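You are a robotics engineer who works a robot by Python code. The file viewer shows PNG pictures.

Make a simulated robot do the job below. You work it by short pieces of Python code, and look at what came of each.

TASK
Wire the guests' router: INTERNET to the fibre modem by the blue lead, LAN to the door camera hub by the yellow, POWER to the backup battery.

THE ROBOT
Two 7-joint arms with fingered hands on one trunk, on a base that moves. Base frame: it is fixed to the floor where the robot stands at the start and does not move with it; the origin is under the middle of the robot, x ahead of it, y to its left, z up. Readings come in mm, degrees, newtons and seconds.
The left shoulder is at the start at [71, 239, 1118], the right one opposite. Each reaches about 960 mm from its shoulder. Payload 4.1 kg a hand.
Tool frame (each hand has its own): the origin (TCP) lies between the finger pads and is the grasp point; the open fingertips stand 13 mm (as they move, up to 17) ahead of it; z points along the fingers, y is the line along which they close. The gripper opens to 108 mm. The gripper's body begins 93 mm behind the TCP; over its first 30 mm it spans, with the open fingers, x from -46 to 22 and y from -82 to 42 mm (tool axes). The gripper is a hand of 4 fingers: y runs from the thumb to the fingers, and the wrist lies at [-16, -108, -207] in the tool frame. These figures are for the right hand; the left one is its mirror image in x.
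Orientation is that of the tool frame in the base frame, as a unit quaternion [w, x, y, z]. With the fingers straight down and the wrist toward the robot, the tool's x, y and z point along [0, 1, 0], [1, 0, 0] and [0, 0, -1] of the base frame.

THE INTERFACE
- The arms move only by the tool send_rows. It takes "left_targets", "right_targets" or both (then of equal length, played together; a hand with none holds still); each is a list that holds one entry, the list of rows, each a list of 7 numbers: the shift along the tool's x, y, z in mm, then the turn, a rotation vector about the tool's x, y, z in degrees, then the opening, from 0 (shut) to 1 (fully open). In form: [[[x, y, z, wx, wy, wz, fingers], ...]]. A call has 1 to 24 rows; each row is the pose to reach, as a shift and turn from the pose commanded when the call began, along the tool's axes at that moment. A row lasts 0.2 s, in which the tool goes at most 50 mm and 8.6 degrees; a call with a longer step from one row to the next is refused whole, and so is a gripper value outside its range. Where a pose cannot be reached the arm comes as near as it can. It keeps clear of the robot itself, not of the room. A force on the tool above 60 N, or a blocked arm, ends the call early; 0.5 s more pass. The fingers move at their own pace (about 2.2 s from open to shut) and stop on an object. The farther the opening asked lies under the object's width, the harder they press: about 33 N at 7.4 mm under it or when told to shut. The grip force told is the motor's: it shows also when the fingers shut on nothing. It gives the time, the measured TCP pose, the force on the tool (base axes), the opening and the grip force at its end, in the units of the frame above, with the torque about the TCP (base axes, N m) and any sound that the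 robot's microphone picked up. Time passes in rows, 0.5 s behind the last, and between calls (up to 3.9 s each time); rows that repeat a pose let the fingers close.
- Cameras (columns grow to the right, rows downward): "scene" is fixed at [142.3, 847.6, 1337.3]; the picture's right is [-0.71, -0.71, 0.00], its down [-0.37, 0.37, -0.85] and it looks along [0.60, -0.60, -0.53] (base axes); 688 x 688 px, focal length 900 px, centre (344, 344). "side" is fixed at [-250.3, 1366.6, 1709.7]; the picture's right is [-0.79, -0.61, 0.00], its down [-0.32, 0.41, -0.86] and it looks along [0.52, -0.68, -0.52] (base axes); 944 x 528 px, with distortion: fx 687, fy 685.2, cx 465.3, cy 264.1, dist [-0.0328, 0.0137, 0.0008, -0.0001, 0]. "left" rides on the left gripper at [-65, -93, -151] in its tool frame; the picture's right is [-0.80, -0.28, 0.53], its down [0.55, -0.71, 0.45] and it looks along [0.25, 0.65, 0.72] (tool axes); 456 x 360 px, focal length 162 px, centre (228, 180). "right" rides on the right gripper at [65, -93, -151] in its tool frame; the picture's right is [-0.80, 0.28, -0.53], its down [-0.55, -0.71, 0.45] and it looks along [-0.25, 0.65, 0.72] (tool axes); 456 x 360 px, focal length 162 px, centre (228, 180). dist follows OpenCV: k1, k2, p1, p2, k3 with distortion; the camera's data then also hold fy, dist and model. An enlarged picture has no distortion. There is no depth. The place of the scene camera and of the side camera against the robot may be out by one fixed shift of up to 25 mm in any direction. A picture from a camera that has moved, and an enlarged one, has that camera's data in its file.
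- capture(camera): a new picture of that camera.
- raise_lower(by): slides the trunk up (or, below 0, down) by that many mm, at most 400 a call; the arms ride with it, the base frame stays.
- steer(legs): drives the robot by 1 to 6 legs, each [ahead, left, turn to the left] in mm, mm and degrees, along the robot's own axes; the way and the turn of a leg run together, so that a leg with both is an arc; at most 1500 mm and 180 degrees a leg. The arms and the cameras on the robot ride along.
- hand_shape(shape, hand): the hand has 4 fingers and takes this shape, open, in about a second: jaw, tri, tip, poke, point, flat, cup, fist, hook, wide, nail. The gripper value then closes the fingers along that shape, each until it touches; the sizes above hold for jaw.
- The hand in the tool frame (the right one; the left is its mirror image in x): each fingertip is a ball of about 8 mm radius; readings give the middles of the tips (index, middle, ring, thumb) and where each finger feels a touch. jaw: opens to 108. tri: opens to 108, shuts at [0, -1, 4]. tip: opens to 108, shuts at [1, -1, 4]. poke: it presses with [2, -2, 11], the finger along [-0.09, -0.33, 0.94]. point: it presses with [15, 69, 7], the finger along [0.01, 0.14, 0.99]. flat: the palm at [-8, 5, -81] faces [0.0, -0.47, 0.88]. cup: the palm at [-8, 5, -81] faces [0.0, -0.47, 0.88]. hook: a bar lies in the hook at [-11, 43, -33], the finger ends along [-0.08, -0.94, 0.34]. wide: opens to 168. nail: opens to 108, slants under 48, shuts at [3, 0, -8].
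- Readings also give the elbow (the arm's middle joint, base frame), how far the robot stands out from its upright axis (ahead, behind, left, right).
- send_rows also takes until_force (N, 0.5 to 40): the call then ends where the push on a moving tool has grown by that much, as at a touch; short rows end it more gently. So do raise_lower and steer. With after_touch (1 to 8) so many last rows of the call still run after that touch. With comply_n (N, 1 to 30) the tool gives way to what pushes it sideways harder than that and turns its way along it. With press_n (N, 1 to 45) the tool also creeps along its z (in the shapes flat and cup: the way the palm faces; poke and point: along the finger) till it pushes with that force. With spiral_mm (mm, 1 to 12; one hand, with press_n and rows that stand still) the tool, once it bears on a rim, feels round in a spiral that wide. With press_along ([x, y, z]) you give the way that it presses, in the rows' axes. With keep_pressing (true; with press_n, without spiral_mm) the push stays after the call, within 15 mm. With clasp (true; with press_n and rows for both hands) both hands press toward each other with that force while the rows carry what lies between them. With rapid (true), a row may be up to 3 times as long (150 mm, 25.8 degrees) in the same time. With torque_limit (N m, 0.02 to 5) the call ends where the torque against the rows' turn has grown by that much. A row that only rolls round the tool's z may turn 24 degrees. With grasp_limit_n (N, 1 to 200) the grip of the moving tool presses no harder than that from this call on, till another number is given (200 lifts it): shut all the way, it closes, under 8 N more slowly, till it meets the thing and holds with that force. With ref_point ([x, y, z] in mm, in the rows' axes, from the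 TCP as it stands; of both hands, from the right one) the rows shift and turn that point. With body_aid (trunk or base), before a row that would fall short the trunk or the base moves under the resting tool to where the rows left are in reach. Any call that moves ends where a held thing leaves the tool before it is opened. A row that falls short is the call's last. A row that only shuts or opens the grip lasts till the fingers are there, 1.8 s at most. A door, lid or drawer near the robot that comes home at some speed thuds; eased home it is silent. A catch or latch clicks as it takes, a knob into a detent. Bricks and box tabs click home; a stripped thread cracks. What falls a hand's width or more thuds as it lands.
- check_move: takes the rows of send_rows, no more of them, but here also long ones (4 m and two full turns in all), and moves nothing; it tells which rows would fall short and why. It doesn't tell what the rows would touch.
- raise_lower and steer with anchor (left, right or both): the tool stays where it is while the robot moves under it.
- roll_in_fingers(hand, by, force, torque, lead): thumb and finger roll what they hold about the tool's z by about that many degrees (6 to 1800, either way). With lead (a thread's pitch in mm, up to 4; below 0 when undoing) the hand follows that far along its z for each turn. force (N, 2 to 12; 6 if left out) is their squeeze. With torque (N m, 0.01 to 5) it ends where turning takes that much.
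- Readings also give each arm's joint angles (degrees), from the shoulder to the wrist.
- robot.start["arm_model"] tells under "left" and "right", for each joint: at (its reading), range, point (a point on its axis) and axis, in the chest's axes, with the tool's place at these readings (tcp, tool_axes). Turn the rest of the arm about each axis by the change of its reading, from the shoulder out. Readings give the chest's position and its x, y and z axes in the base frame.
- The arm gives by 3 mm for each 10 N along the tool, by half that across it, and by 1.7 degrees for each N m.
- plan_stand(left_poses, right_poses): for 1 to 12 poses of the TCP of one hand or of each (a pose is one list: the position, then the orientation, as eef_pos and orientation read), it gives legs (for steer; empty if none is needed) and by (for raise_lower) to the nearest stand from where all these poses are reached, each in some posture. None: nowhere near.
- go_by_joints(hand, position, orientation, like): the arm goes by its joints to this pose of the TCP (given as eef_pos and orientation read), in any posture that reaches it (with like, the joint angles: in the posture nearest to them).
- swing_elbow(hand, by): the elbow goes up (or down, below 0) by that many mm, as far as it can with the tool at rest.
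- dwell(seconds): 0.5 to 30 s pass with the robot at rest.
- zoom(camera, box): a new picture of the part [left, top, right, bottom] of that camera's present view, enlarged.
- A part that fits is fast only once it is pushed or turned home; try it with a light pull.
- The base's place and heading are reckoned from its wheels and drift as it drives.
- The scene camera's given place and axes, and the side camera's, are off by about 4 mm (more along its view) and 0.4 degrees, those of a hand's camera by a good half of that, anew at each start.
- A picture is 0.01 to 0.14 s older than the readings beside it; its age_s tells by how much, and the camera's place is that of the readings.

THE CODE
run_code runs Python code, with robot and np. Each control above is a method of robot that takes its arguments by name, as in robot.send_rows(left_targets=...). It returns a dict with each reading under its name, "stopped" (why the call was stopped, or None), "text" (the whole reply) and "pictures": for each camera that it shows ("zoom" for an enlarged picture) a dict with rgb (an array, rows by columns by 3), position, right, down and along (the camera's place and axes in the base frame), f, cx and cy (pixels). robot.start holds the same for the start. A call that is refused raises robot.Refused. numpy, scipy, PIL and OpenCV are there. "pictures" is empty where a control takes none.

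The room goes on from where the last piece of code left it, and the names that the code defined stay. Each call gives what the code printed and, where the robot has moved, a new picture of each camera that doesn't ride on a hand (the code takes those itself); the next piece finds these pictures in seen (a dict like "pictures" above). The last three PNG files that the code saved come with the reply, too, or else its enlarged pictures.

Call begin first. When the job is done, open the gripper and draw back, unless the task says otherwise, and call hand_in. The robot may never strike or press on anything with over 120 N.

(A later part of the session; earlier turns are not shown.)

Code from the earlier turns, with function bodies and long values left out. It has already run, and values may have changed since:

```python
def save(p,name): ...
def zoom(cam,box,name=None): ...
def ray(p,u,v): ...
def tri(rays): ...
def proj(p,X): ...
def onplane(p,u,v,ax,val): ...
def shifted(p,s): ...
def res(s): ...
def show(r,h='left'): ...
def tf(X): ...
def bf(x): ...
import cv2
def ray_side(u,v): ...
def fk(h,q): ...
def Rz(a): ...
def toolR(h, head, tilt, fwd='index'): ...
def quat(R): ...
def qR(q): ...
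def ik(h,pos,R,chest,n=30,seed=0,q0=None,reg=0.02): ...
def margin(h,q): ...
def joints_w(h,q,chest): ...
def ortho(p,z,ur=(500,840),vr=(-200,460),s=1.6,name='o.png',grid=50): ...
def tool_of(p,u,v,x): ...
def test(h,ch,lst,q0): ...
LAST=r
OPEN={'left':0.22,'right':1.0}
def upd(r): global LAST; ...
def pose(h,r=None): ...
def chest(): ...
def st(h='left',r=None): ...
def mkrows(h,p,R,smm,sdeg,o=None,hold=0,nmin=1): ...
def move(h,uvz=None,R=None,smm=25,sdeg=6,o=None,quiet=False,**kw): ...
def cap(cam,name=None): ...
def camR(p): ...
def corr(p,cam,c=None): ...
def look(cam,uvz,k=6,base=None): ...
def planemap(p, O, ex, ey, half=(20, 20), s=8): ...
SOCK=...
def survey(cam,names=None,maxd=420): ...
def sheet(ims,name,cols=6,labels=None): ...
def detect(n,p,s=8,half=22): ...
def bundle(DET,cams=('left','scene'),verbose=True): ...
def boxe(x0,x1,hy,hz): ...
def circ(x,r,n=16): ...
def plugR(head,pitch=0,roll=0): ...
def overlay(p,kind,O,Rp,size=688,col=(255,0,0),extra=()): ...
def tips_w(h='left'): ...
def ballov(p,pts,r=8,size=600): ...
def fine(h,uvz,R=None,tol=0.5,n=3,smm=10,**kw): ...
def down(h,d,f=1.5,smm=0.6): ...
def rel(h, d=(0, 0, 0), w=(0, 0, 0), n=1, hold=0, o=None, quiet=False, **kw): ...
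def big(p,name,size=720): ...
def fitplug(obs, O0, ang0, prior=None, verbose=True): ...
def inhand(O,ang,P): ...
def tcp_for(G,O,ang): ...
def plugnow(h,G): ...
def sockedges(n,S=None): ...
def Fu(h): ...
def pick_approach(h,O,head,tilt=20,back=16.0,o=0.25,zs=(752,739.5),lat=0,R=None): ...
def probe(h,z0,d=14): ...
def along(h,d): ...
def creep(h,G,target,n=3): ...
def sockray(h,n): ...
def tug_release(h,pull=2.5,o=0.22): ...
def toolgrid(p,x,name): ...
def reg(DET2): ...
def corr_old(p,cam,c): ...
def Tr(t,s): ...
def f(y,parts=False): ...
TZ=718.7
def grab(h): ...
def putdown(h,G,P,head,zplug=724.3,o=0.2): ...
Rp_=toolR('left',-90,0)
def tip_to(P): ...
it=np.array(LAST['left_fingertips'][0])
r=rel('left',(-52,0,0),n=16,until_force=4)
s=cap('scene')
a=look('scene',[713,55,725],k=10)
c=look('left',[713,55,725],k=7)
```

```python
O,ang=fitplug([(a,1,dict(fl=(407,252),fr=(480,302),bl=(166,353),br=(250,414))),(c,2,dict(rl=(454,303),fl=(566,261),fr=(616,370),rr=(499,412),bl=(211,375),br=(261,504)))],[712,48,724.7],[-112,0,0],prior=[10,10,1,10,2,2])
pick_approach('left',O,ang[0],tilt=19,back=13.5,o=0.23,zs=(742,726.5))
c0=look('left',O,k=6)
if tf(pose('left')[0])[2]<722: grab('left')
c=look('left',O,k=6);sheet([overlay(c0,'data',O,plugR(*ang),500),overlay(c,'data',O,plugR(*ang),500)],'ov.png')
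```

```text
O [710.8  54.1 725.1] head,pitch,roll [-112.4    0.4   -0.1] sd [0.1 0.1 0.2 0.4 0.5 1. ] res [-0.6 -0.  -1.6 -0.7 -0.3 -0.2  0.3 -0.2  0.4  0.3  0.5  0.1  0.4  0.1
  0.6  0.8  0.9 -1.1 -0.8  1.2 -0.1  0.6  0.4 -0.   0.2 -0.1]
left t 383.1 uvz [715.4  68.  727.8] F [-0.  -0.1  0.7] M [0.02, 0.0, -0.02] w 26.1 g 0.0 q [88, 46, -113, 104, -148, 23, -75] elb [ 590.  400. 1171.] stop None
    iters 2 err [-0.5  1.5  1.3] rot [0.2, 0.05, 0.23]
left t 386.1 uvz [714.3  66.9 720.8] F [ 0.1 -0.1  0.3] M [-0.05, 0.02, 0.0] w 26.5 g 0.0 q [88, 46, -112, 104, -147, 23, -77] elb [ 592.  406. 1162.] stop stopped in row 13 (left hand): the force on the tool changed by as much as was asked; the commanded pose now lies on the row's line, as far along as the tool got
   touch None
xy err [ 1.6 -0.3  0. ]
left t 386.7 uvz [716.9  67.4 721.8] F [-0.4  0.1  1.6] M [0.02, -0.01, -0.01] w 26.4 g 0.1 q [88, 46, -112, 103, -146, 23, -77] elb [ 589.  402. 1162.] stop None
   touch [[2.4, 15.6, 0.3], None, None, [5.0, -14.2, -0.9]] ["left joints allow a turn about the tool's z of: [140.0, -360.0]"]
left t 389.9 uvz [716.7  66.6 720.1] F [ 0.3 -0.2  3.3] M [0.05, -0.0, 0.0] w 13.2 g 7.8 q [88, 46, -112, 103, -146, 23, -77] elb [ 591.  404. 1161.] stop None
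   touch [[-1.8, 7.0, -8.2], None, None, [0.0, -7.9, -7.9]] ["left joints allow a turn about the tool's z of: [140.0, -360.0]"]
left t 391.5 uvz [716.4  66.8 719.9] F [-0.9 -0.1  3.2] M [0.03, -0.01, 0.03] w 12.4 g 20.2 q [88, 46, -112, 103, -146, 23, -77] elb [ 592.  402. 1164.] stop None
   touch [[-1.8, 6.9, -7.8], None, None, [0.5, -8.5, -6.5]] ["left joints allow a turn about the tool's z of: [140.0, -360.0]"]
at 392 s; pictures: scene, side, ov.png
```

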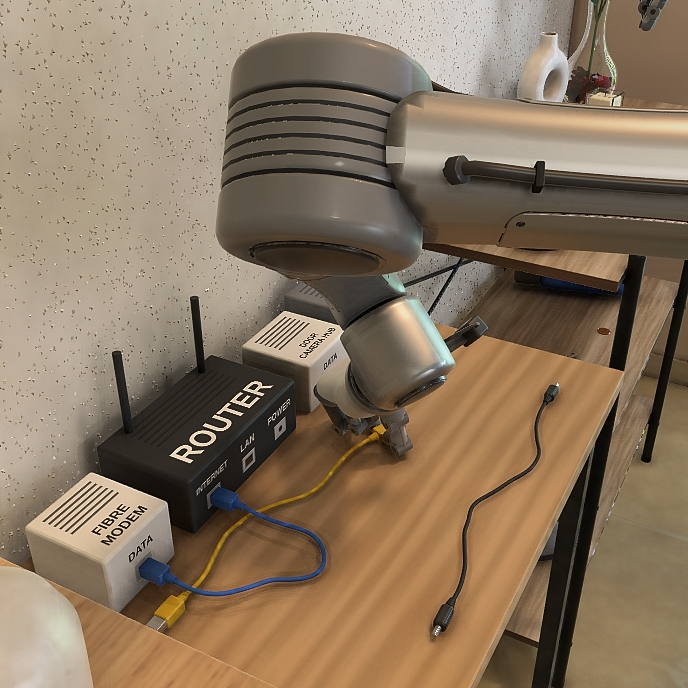

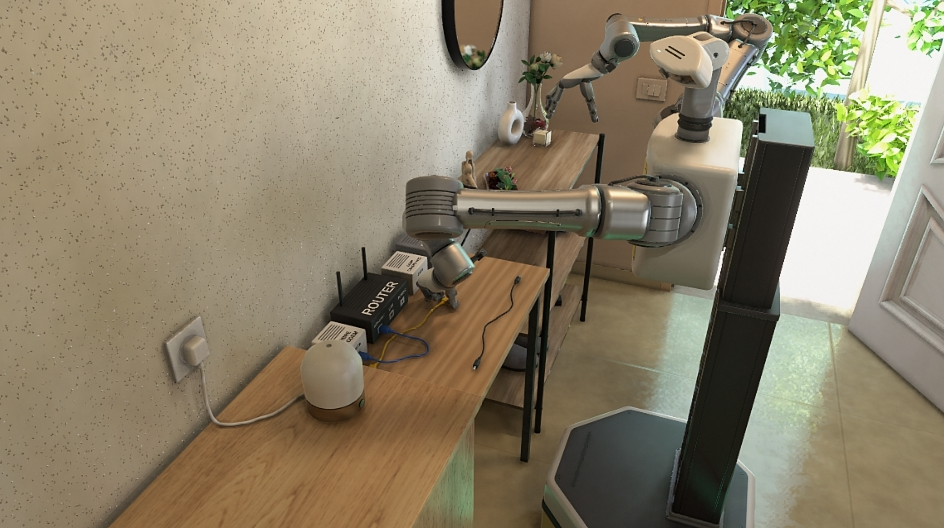

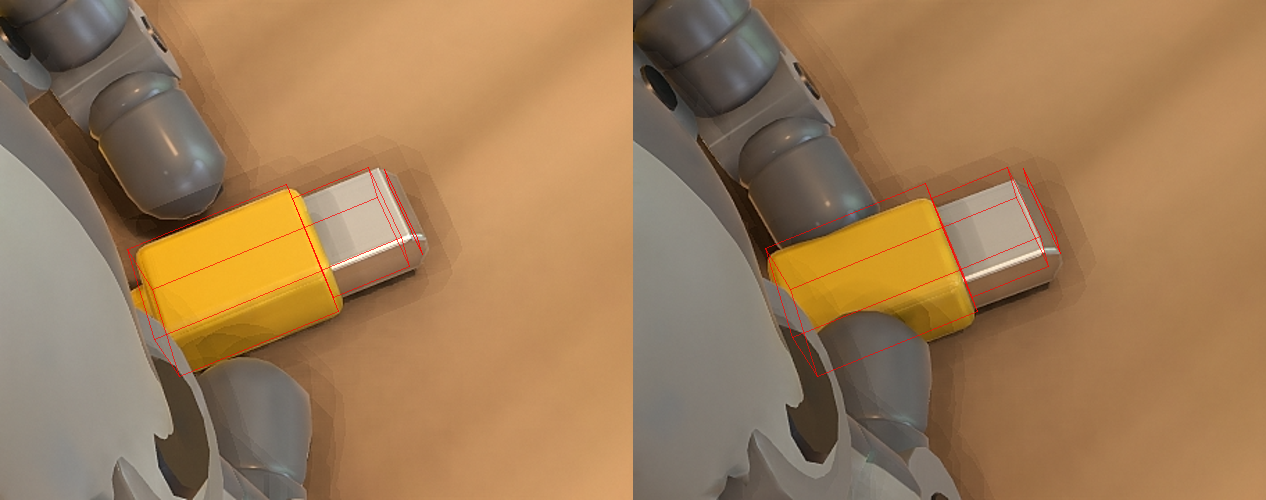

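```python
G=inhand(O+Rz(ang[0])@[0,-1.2,0],[ang[0],0,0],pose('left'))
rel('left',(0,0,16),n=4,hold=1,quiet=True);rel('left',hold=2,grasp_limit_n=200)
move('left',*tcp_for(G,[690,-50,742],[-105,0,0]),smm=7,until_force=4)
s=cap('scene');ortho(corr(s,'scene'),TZ+5,name='o1.png')
move('left',*tcp_for(G,[645,-155,744],[-105,0,0]),smm=7,until_force=4)
s=cap('scene');ortho(corr(s,'scene'),TZ+5,name='o.png')
```

```text
left t 394.2 uvz [716.1  66.9 734.6] F [-0.3  0.5 -0.2] M [0.01, 0.01, -0.01] w 10.4 g 14.8 q [90, 46, -113, 104, -145, 23, -77] elb [ 589.  406. 1176.] stop None
   touch [[-1.7, 6.8, -8.1], None, None, [-1.2, -7.9, -7.4]] ["left joints allow a turn about the tool's z of: [140.0, -360.0]"]
left t 398.9 uvz [695.5 -36.  736. ] F [-0.9 -0.2  0.6] M [-0.02, 0.01, 0.0] w 11.0 g 14.4 q [87, 34, -103, 105, -144, 42, -69] elb [ 615.  329. 1140.] stop None
    err 1.3 mm 0.5 deg
left t 404.2 uvz [ 650.3 -143.7  739.7] F [-0.4  0.5 -0.3] M [0.0, -0.02, 0.02] w 10.3 g 15.4 q [86, 20, -98, 101, -144, 54, -65] elb [ 626.  241. 1111.] stop None
    err 1.9 mm 0.2 deg
at 404 s; pictures: scene, side, o1.png, o.png
```

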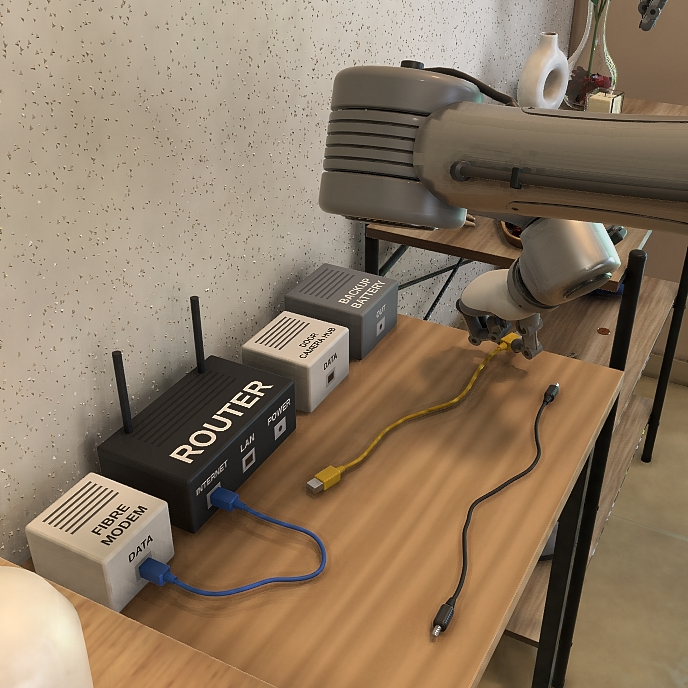

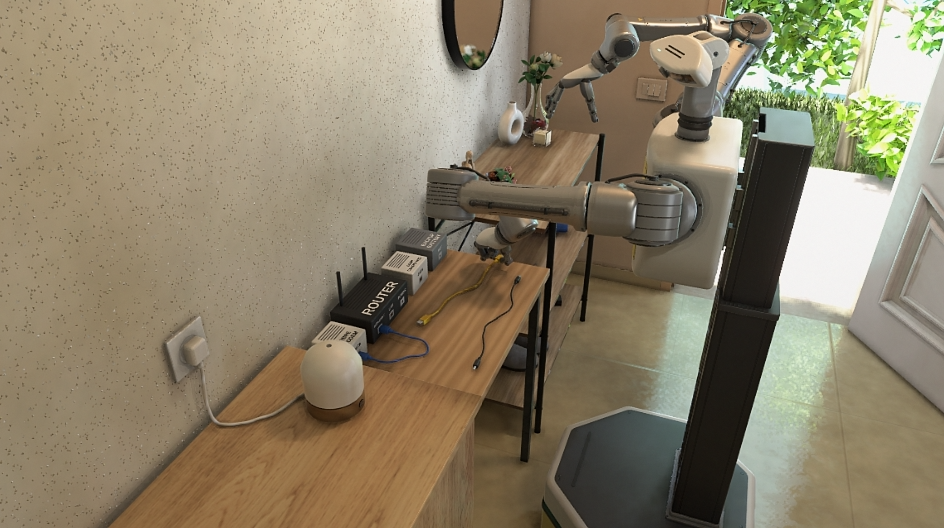

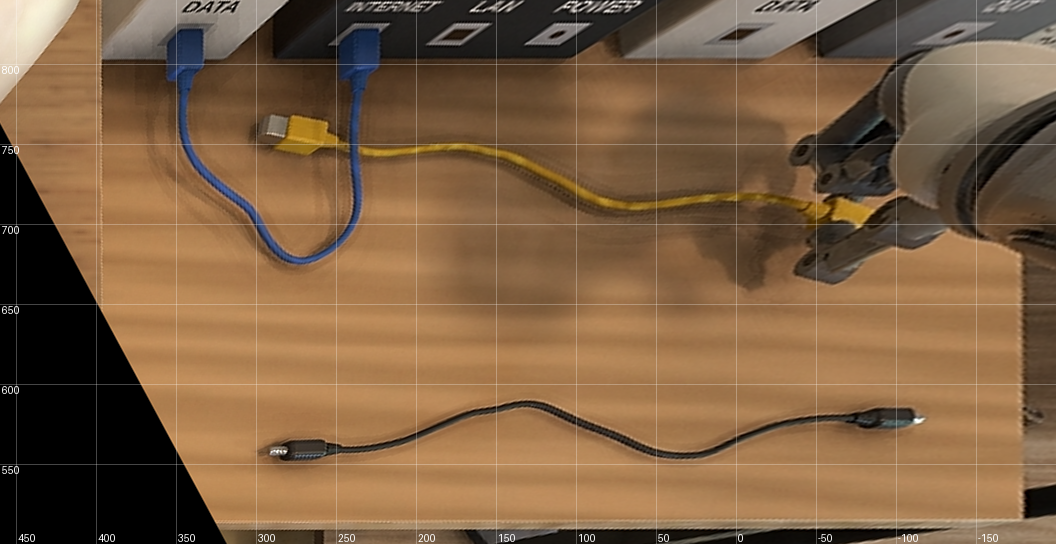

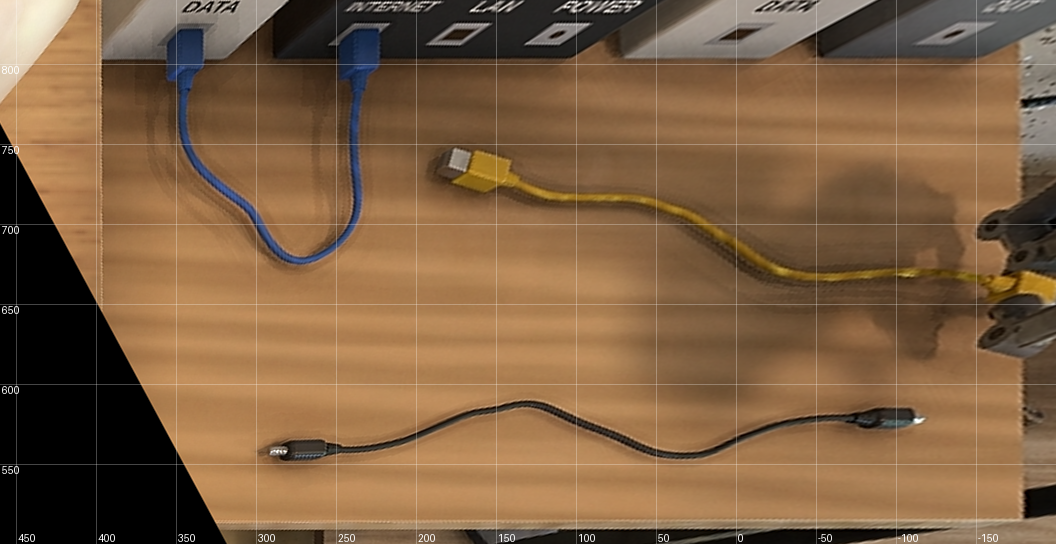

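```python
putdown('left',G,[650,-152],-100,zplug=724.9,o=0.23)
move('left',[660,0,810],toolR('left',-10,15),quiet=True)
s=cap('scene');ortho(corr(s,'scene'),TZ+5,name='o.png');a=look('scene',[733,168,725],k=10);save(a,'p2.png')
move('left',[722,140,775],toolR('left',72,19))
c=look('left',[733,168,725],k=7);big(c,'p1.png')
```

```text
left t 408.6 uvz [ 653.3 -140.3  719.8] F [-0.5  0.8  1.1] M [-0.0, -0.01, 0.01] w 10.2 g 14.4 q [85, 18, -98, 100, -146, 57, -60] elb [ 624.  234. 1095.] stop stopped in row 9 (left hand): the force on the tool changed by as much as was asked; the commanded pose now lies on the row's line, as far along as the tool got
   touch [[-4.2, 7.2, -8.0], None, None, [-0.7, -7.9, -8.5]]
left t 413.0 uvz [ 652.6 -140.1  762.4] F [-0.1  0.2  0.2] M [0.01, 0.03, 0.01] w 25.9 g 0.1 q [88, 21, -96, 103, -141, 59, -61] elb [ 625.  239. 1125.] stop None
   touch None ["left joints allow a turn about the tool's z of: [180.0, -320.0]"]
left t 419.7 uvz [723.  139.9 774.4] F [-0.2  0.3  0.4] M [-0.0, 0.03, 0.0] w 25.9 g 0.0 q [84, 25, -102, 60, -72, 103, 36] elb [ 624.  275. 1106.] stop None
    err 1.2 mm 0.2 deg
at 420 s; pictures: scene, side, o.png, p2.png, p1.png
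```

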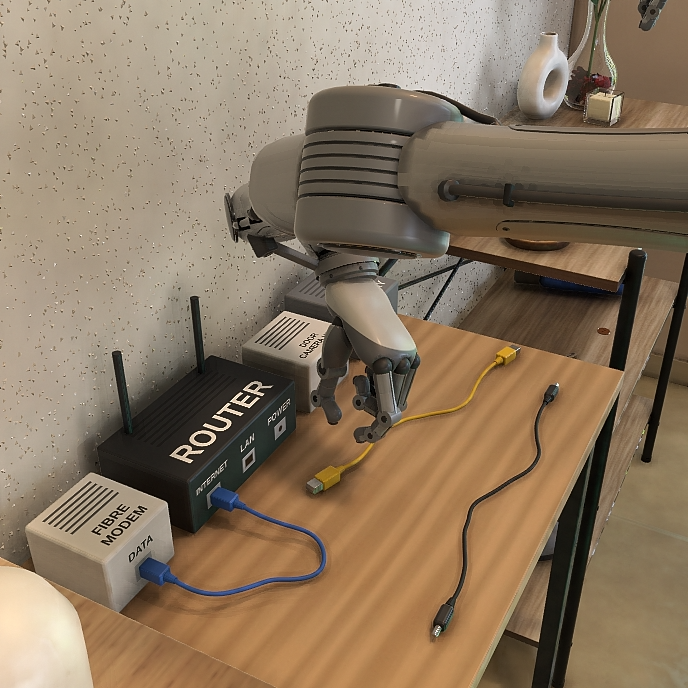

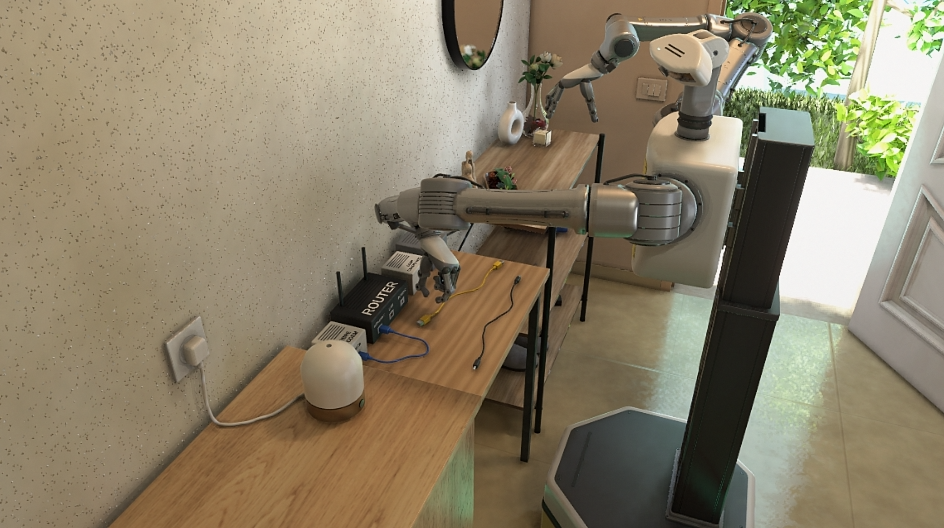

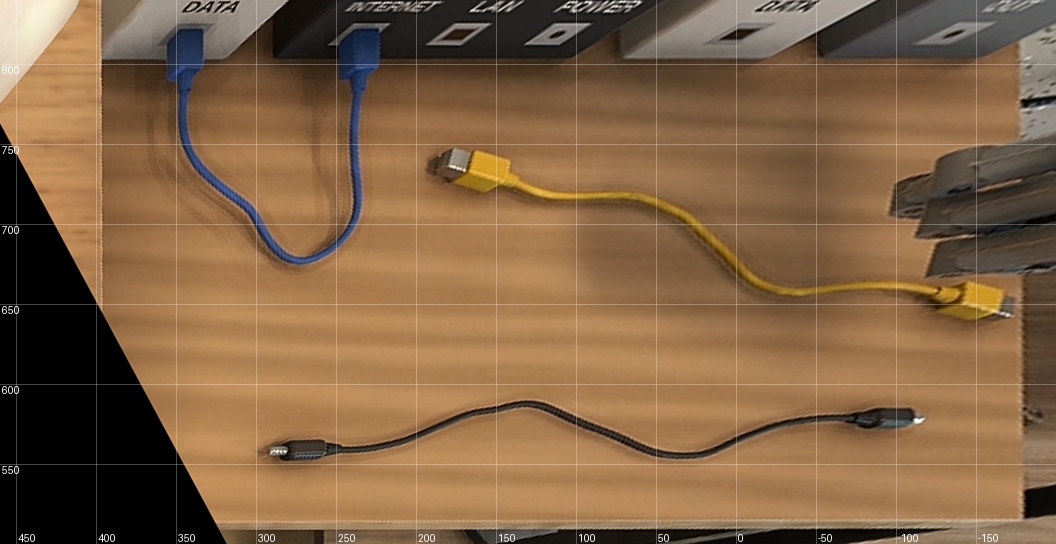

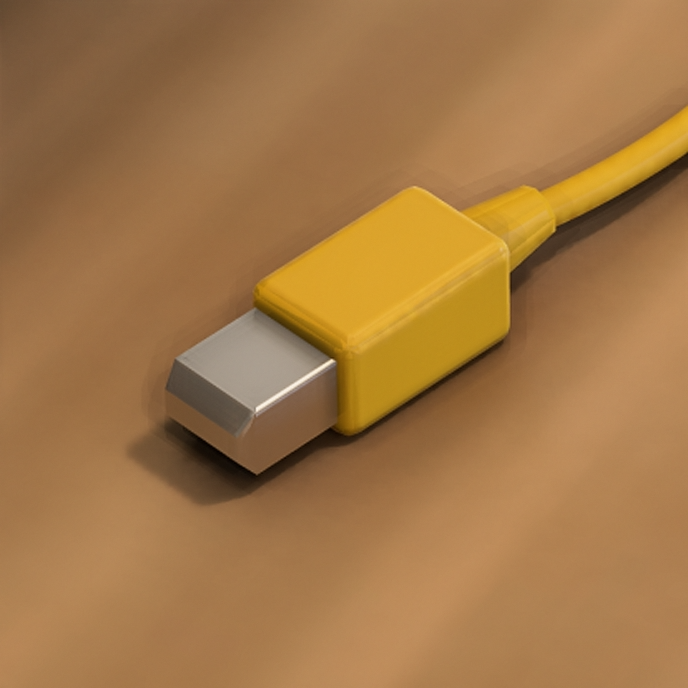

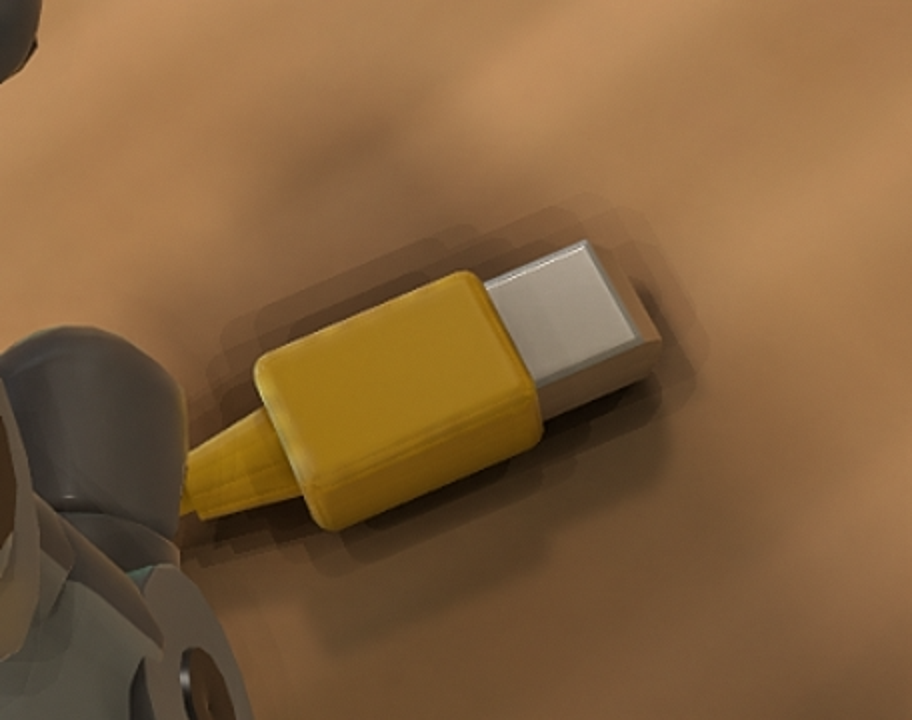

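```python
O,ang=fitplug([(a,1,dict(rr=(256,307),rl=(338,362),fl=(255,413),fr=(176,359),br=(415,183),bl=(511,245))),(c,2,dict(rl=(484,283),fl=(587,239),fr=(643,342),rr=(536,388),bl=(251,359),br=(313,482)))],[735,172,724.7],[72,0,0],prior=[10,10,1,10,2,2])
move('left',[730,156,755],toolR('left',ang[0],19),smm=6,until_force=3)
pick_approach('left',O,ang[0],tilt=19,back=13.5,o=0.23,zs=(742,726.5))
c0=look('left',O,k=6)
if tf(pose('left')[0])[2]<722: grab('left')
c=look('left',O,k=6);sheet([overlay(c0,'data',O,plugR(*ang),500),overlay(c,'data',O,plugR(*ang),500)],'ov.png')
```

```text
O [735.8 172.8 724.9] head,pitch,roll [72.9 -0.3 -0.1] sd [0.1 0.1 0.1 0.3 0.5 0.9] res [ 0.6  0.2 -0.8 -0.2  0.4  0.1  0.3 -0.4 -0.6 -0.  -0.6  0.4 -0.8  0.1
 -0.4  0.5 -0.   0.1 -0.2 -0.4  2.  -1.4 -0.2  0.8  0.1  0.1  0.2  0.1
 -0.2 -0.1]
left t 421.1 uvz [730.8 158.  754.4] F [1.3 0.5 0. ] M [0.01, -0.03, 0.04] w 25.9 g 0.0 q [83, 25, -103, 57, -73, 102, 34] elb [ 624.  280. 1096.] stop None
    err 2.2 mm 0.5 deg
left t 424.1 uvz [732.5 161.6 726.8] F [-0.2 -0.1  1. ] M [-0.01, -0.02, -0.01] w 25.9 g 0.0 q [80, 23, -104, 53, -74, 101, 32] elb [ 619.  277. 1076.] stop None
    iters 2 err [0.7 1.7 0.3] rot [0.12, -0.02, 0.03]
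left t 427.2 uvz [731.8 161.9 720.7] F [-0.  -0.1  0.5] M [-0.04, 0.04, -0.02] w 26.1 g 0.1 q [80, 23, -104, 53, -75, 101, 32] elb [ 617.  274. 1074.] stop stopped in row 13 (left hand): the force on the tool changed by as much as was asked; the commanded pose now lies on the row's line, as far along as the tool got
   touch None
xy err [-0. -2.  0.]
left t 427.6 uvz [732.  159.9 720.9] F [ 0.4  0.8 -0.2] M [0.03, 0.01, -0.01] w 26.4 g 0.1 q [80, 23, -104, 53, -74, 101, 32] elb [ 618.  271. 1073.] stop None
   touch None ["left joints allow a turn about the tool's z of: [240.0, -130.0]"]
left t 430.7 uvz [732.1 159.  720.1] F [-0.2  1.2  1.6] M [-0.0, 0.03, -0.03] w 12.1 g 3.4 q [80, 23, -104, 52, -75, 101, 32] elb [ 618.  270. 1072.] stop None
   touch [[-1.4, 7.6, -6.4], None, None, [-0.5, -7.1, -7.7]] ["left joints allow a turn about the tool's z of: [240.0, -130.0]"]
left t 432.2 uvz [732.1 158.8 720.1] F [ 0.6 -1.8  2. ] M [0.01, -0.0, 0.0] w 11.5 g 9.3 q [80, 23, -104, 52, -75, 101, 32] elb [ 618.  270. 1072.] stop None
   touch [[-1.3, 8.8, -7.3], None, None, [-1.2, -6.4, -8.2]] ["left joints allow a turn about the tool's z of: [240.0, -130.0]"]
at 432 s; pictures: scene, side, ov.png
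```

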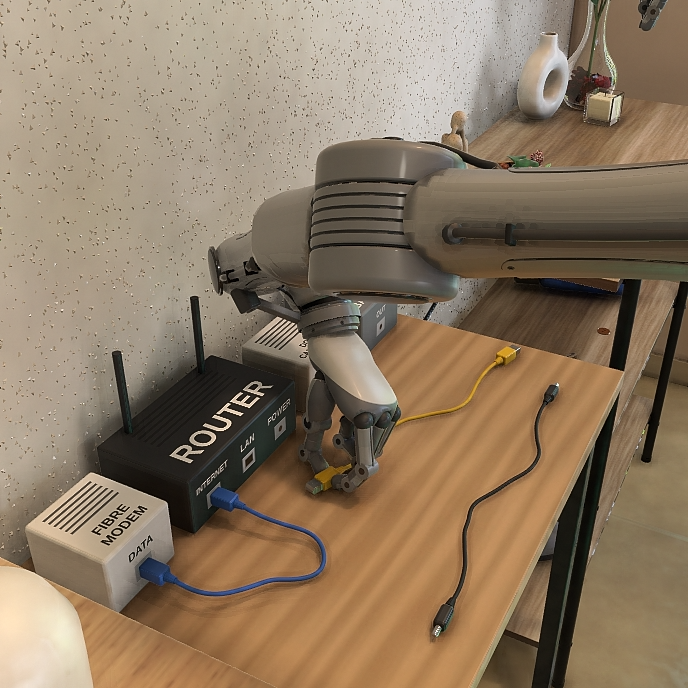

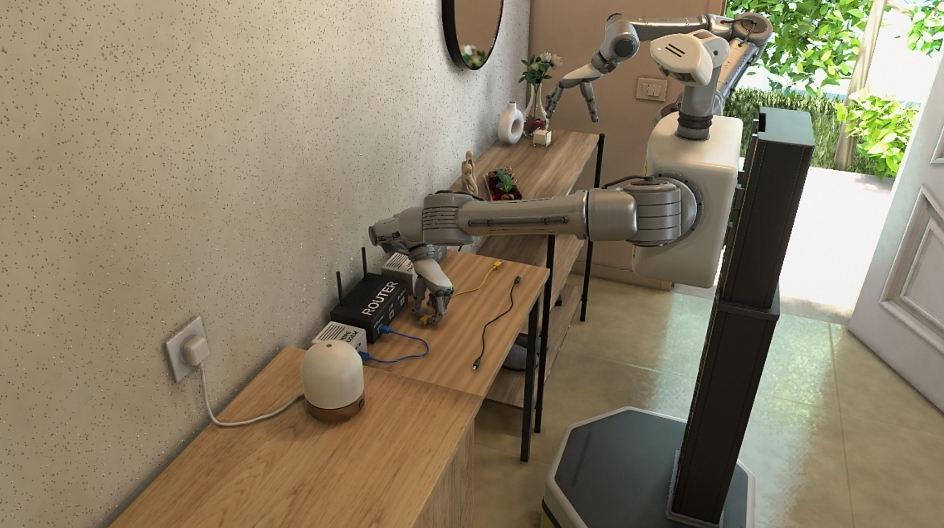

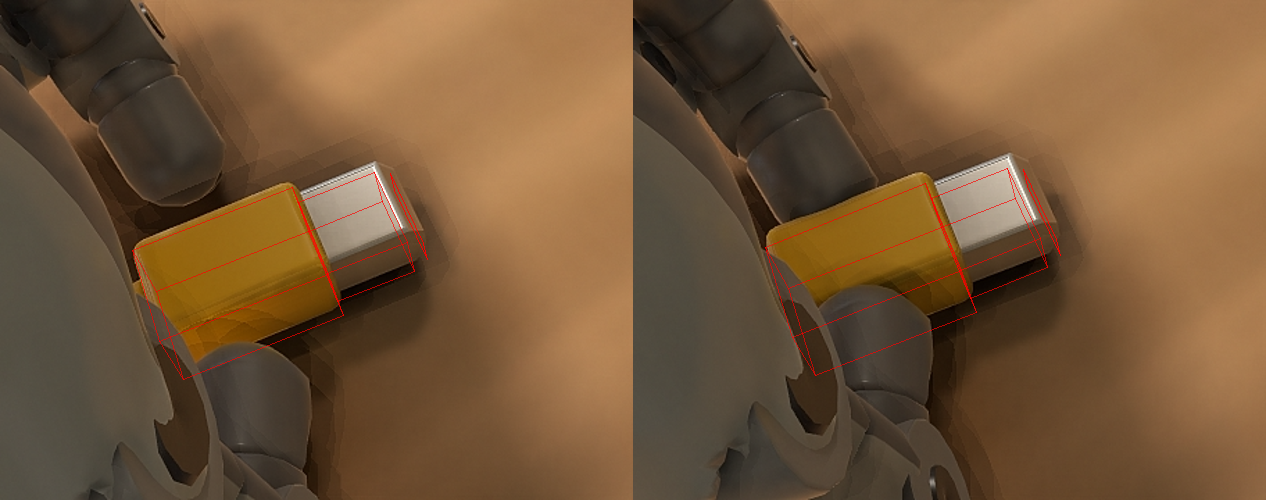

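```python
G=inhand(O+Rz(ang[0])@[0,1.0,0],[ang[0],0,0],pose('left'))
rel('left',(-3,0,22),n=5,hold=1,quiet=True);rel('left',hold=2,grasp_limit_n=200)
s_=SOCK['lan']
move('left',*tcp_for(G,[750,190,748],[-8,0,0]),smm=6,sdeg=4)
move('left',*tcp_for(G,[752,191,745],[14,0,0]),smm=6,sdeg=4)
O,ang=plugnow('left',G);POSE_A=pose('left');print(O,ang)
a=look('scene',O+[3,0,0],k=10);c=look('left',O+[-3,0,0],k=8)
save(a,'p2.png');big(c,'p1.png')
```

```text
left t 435.0 uvz [729.3 159.6 741.4] F [ 0.6  0.2 -0.1] M [0.04, 0.02, 0.03] w 10.5 g 14.3 q [81, 24, -103, 56, -74, 102, 34] elb [ 619.  280. 1086.] stop None
   touch [[-1.5, 8.0, -7.8], None, None, [-2.2, -7.0, -7.7]] ["left joints allow a turn about the tool's z of: [240.0, -130.0]"]
left t 439.7 uvz [735.6 191.3 743.9] F [ 0.3 -0.3 -0.6] M [-0.0, -0.01, -0.02] w 9.9 g 14.6 q [93, 34, -116, 98, -114, 82, 0] elb [ 618.  324. 1174.] stop None
    err 1.0 mm 0.1 deg
left t 441.4 uvz [737.2 184.7 738.2] F [-0.  -0.8  0. ] M [0.0, 0.04, 0.0] w 10.6 g 14.8 q [90, 31, -112, 86, -102, 89, 7] elb [ 622.  306. 1149.] stop None
    err 2.6 mm 0.3 deg
[750.9 189.8 743. ] [14.2 -0.1  0.1]
at 441 s; pictures: scene, side, p2.png, p1.png
```

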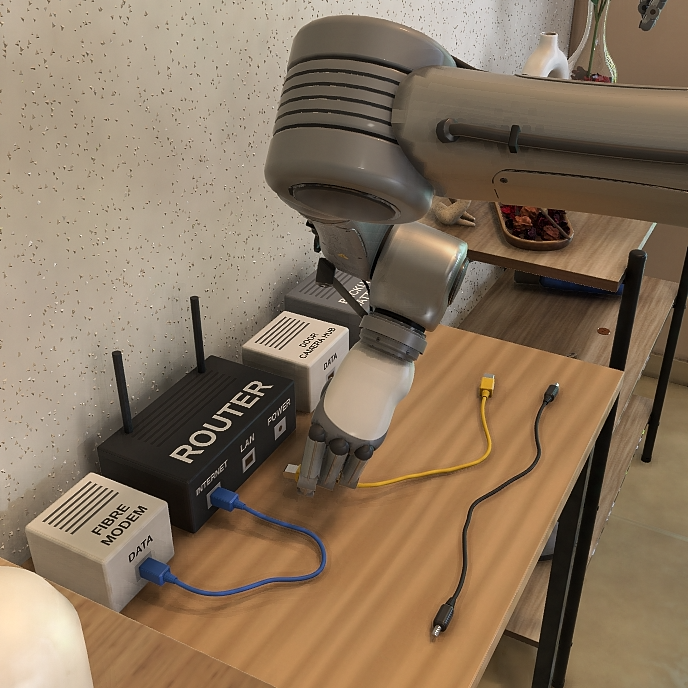

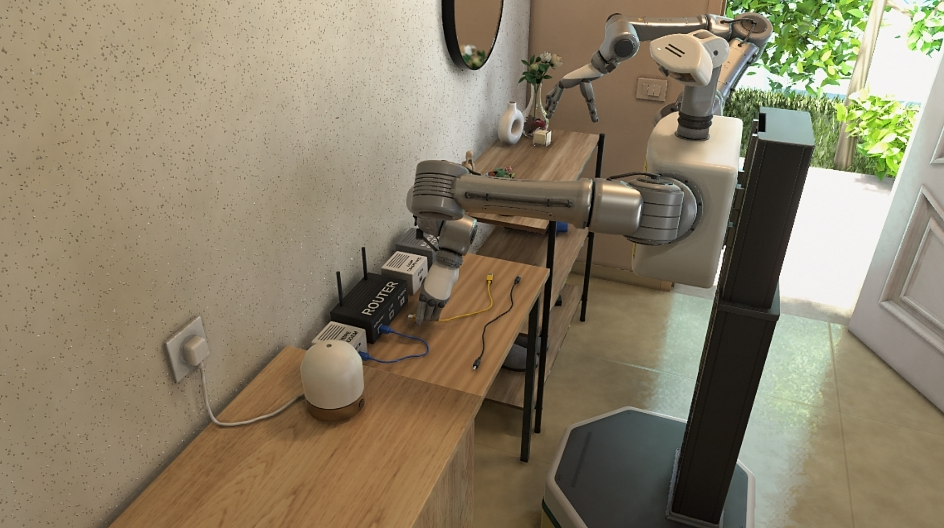

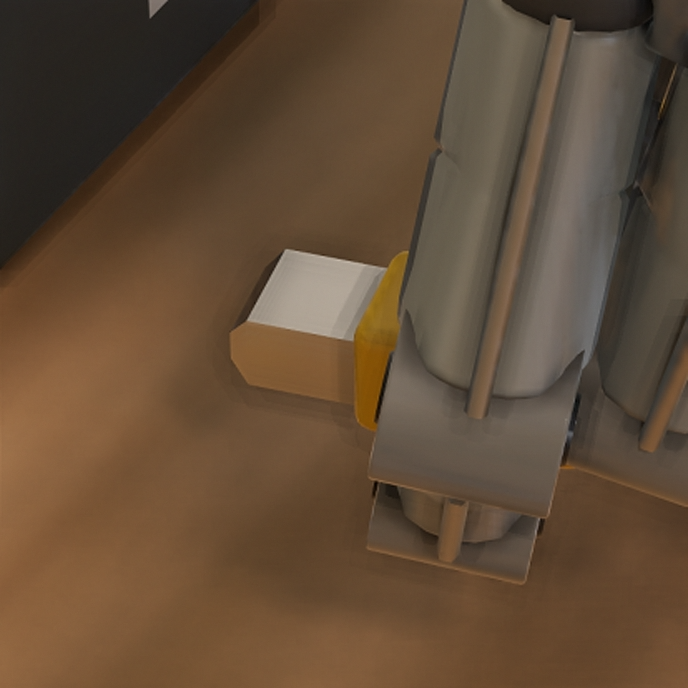

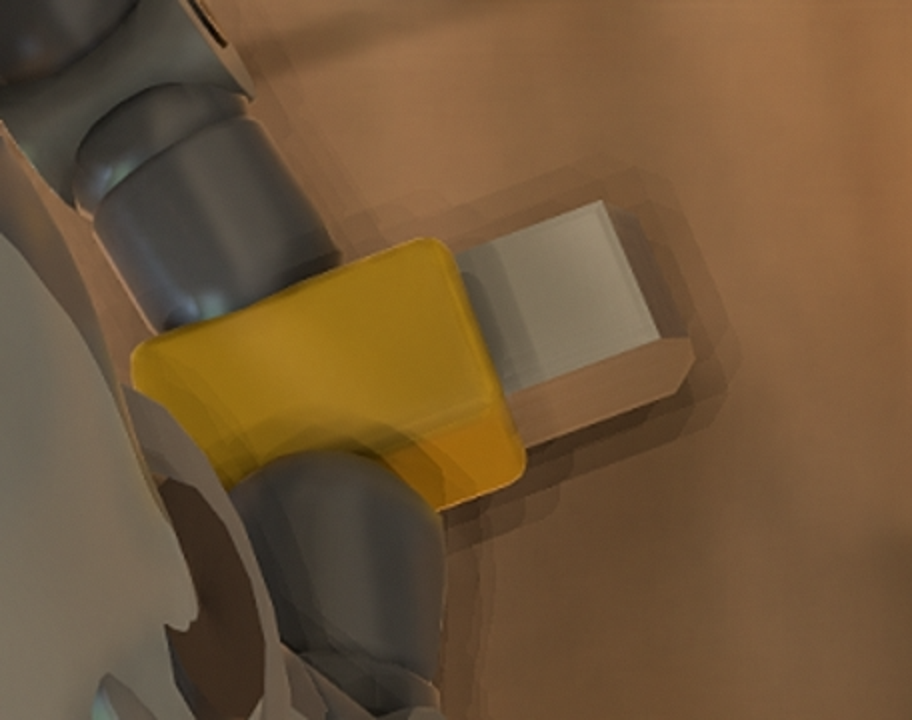

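```python
O,ang=fitplug([(c,2,dict(rl=(455,255),fl=(601,200),fr=(661,338),rr=(503,394),frb=(676,394),bl=(124,348))),(a,1,dict(fr=(285,250),fl=(246,322),flb=(249,384)))],O,ang,prior=[5,2,2,15,15,10])
G=inhand(O,ang,POSE_A)
move('left',*tcp_for(G,s_+[-46,0,0],[0,0,0]),smm=3,sdeg=2)
creep('left',G,s_+[-36,0,0])
X,p=sockray('left','lan')
O,ang=plugnow('left',G);POSE_A=pose('left')
c=look('left',O+[0,0,0],k=8);big(c,'p1.png')
sheet([overlay(c,'data',O,plugR(*ang),600,extra=sockedges('lan')),overlay(p,'data',O,plugR(*ang),600,extra=sockedges('lan'))],'ov.png')
```

```text
O [750.8 188.6 744.5] head,pitch,roll [12.5  0.2  0.2] sd [0.1 0.1 0.2 0.6 0.9 1.2] res [-0.9  0.5 -0.2  0.3 -0.4 -0.2  0.7  0.3 -0.5 -0.3  1.9 -0.9 -0.2 -0.3
  0.3 -0.2 -0.   0.3 -0.  -0.6  0.8 -0.1  0.   0. ]
left t 443.3 uvz [745.  191.7 738.2] F [ 1.6  0.2 -0.1] M [-0.0, -0.01, 0.04] w 10.7 g 14.9 q [91, 33, -114, 92, -109, 84, 1] elb [ 619.  322. 1158.] stop None
    err 2.3 mm 0.2 deg
plug [768.4 193.1 741.7] [ 0.1  0.2 -0.1] F [-0.9  0.5  0.3] None
socket seen at (z fixed) [804.7 193.  742.1] vs [805.2 192.5 742.1]
at 444 s; pictures: scene, side, p1.png, ov.png
```

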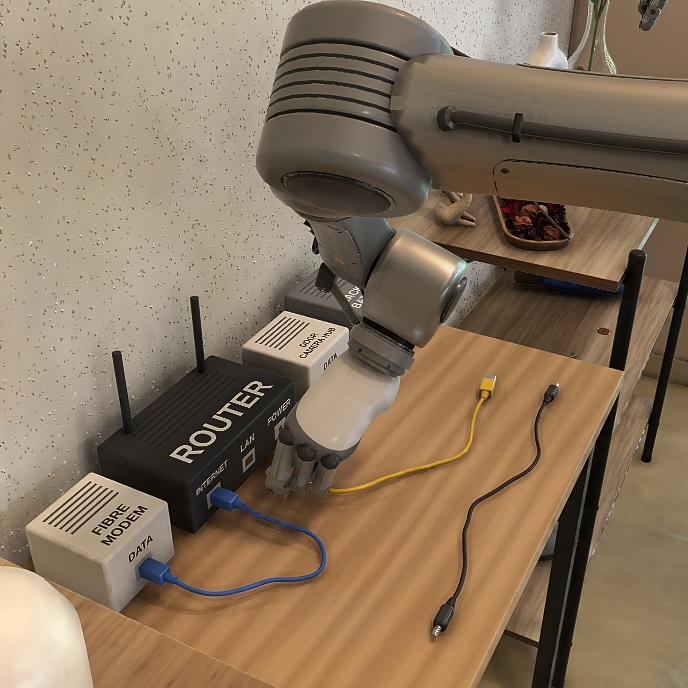

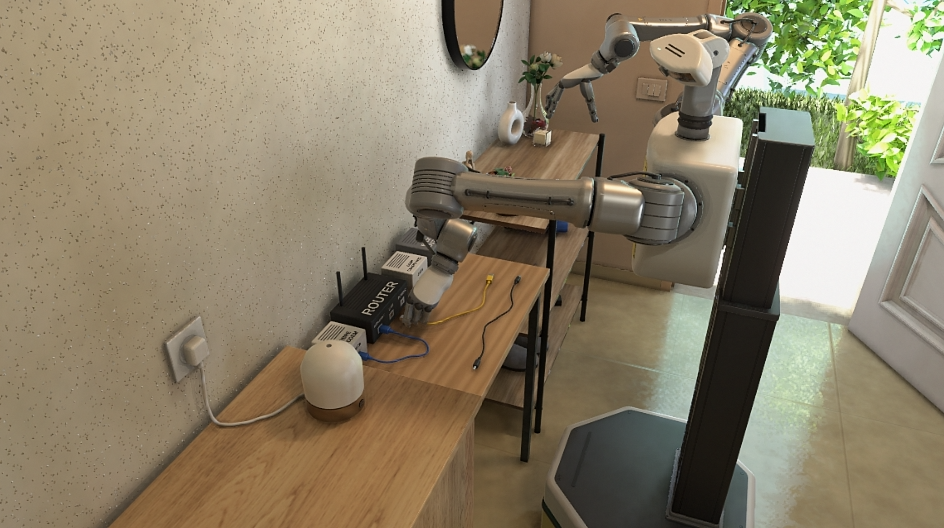

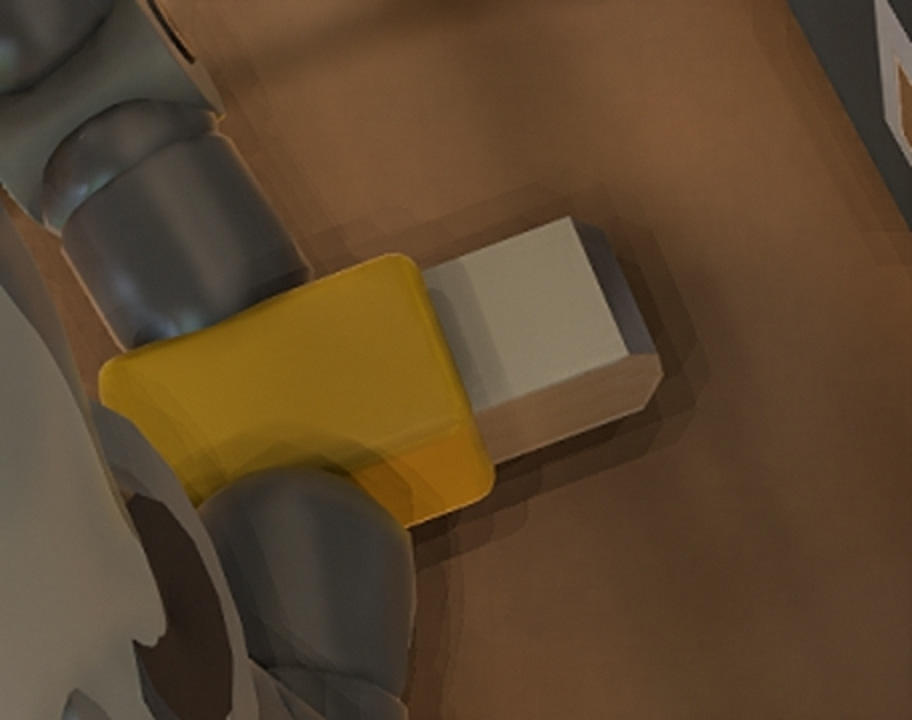

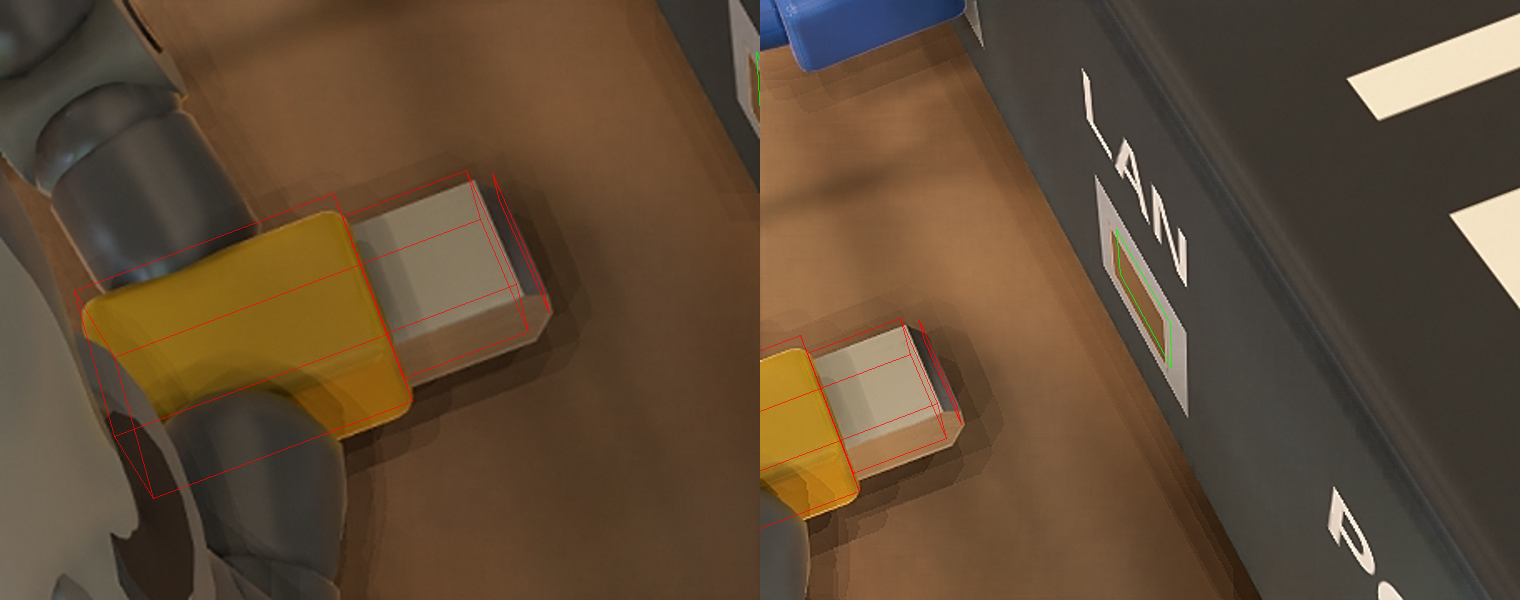

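```python
def to_face(h,G,n,dv=0,dz=0,nose=13):
    s=SOCK[n]+[0,dv,dz]
    creep(h,G,s+[-nose-10,0,0],n=6);creep(h,G,s+[-nose-3,0,0])
    c1=look(h,SOCK[n]-[6,0,0],k=9)
    rel(h,(8,0,0),n=14,until_force=2.5,quiet=True);print('touch: plug',*plugnow(h,G),Fu(h),LAST['stopped'] is not None)
    c2=look(h,SOCK[n]-[6,0,0],k=9)
    sheet([cv2.resize(np.asarray(c['rgb']),None,fx=1.6,fy=1.6,interpolation=cv2.INTER_CUBIC) for c in(c1,c2)],'ov.png')
to_face('left',G,'lan',dv=0.7)
```

```text
plug [783.2 193.1 743.2] [ 0.1  0.2 -0.1] F [ 0.3 -0.6  0.1] None
plug [789.8 193.  741.7] [ 0.1  0.2 -0.1] F [0.2 0.  0.7] None
touch: plug [795.1 195.4 740.7] [ 0.2  0.1 -0.2] [-2.9  1.8 -0.5] True
at 451 s; pictures: scene, side, ov.png
```

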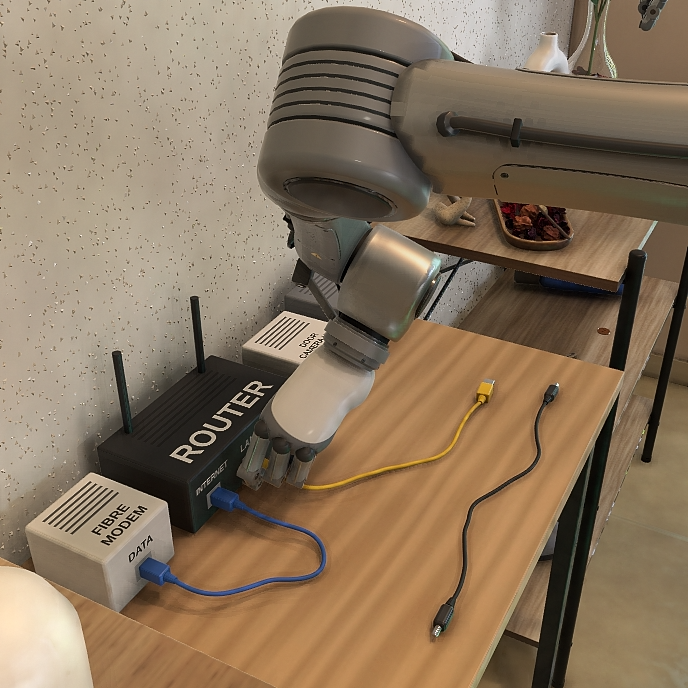

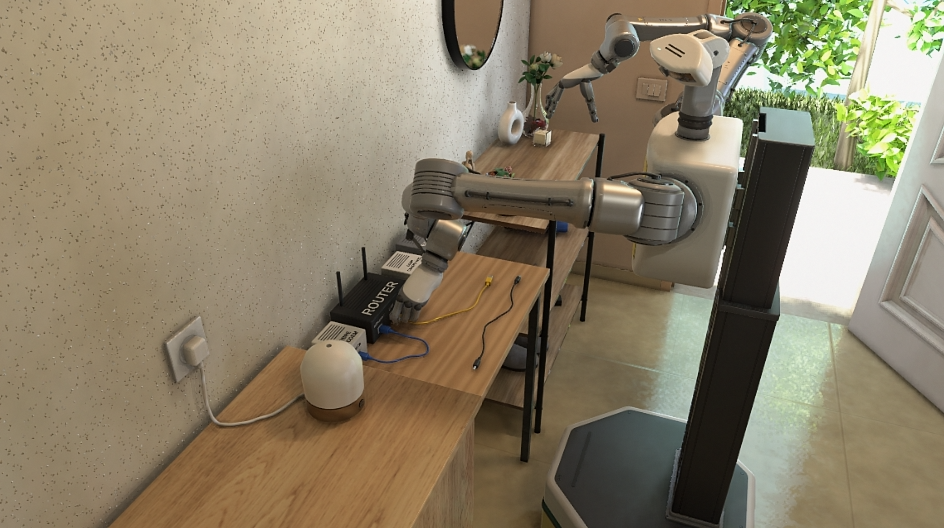

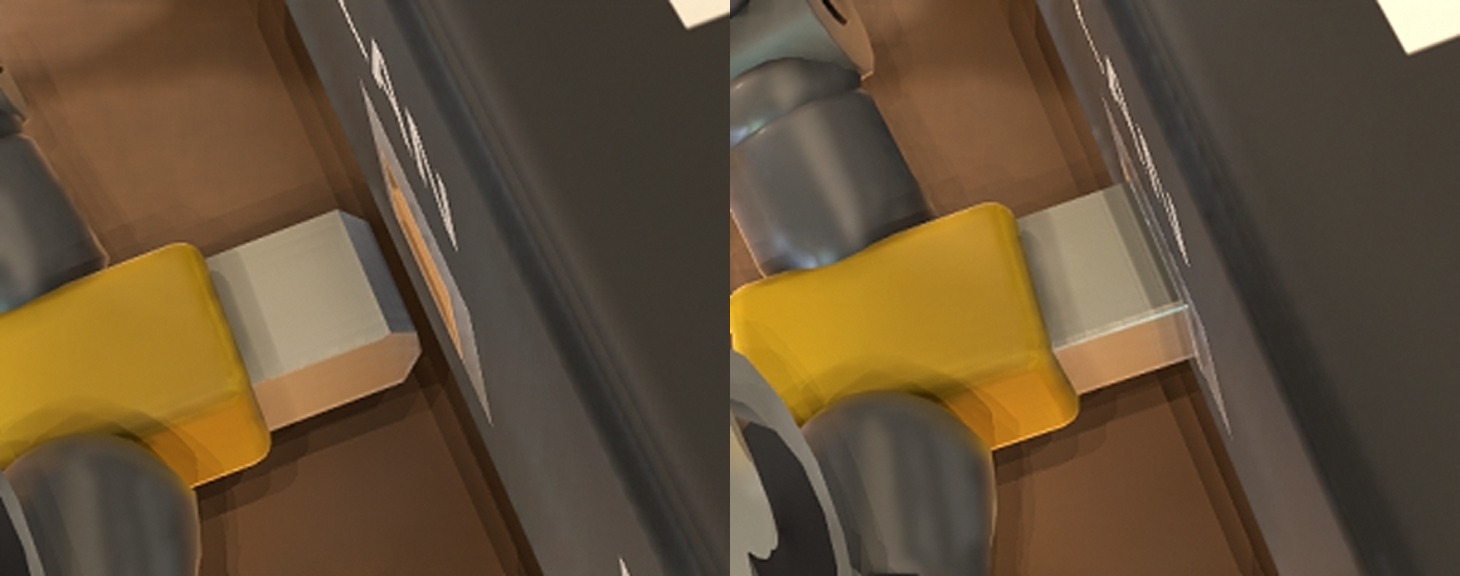

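```python
r=rel('left',(6,0.3,0.5),n=10,until_force=8);print(plugnow('left',G))
if 'snap' not in r['text']:
    r=rel('left',(10,0,0),n=15,until_force=13);print(plugnow('left',G))
c=look('left',s_-[8,0,0],k=6);c3=look('left',s_+[-15,0,15],k=3)
sheet([c['rgb'],c3['rgb']],'ov.png')
```

```text
left t 453.4 uvz [785.3 193.9 735.8] F [-3.5 -0.4  0.1] M [0.03, -0.01, 0.0] w 10.8 g 33.4 q [90, 32, -113, 84, -108, 83, -6] elb [ 617.  313. 1154.] stop stopped in row 10 (left hand): the force on the tool changed by as much as was asked; the commanded pose now lies on the row's line, as far along as the tool got
   touch [[-0.5, 8.5, -5.2], None, None, [-0.1, -6.9, -6.3]] ["left joints allow a turn about the tool's z of: [80.0, -200.0]", "stopped in row 10 (left hand): the force on the tool changed by as much as was asked; the commanded pose now lies on the row's line, as far along as the tool got"]
(array([799.4, 194.8, 742.1]), array([-0. ,  0.2, -0.1]))
left t 456.2 uvz [787.1 191.9 736.3] F [0.1 0.8 2.4] M [-0.05, -0.0, 0.08] w 10.9 g 32.8 q [90, 32, -113, 83, -108, 82, -6] elb [ 620.  311. 1153.] stop stopped in row 11 (left hand): the force on the tool changed by as much as was asked; the commanded pose now lies on the row's line, as far along as the tool got
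   touch [[-3.3, 7.7, -6.6], None, None, [0.3, -7.7, -6.5]] ["left joints allow a turn about the tool's z of: [80.0, -200.0]", "stopped in row 11 (left hand): the force on the tool changed by as much as was asked; the commanded pose now lies on the row's line, as far along as the tool got"]
(array([801.2, 192.8, 742.6]), array([ 0.2,  0.3, -0.2]))
at 456 s; pictures: scene, side, ov.png
```

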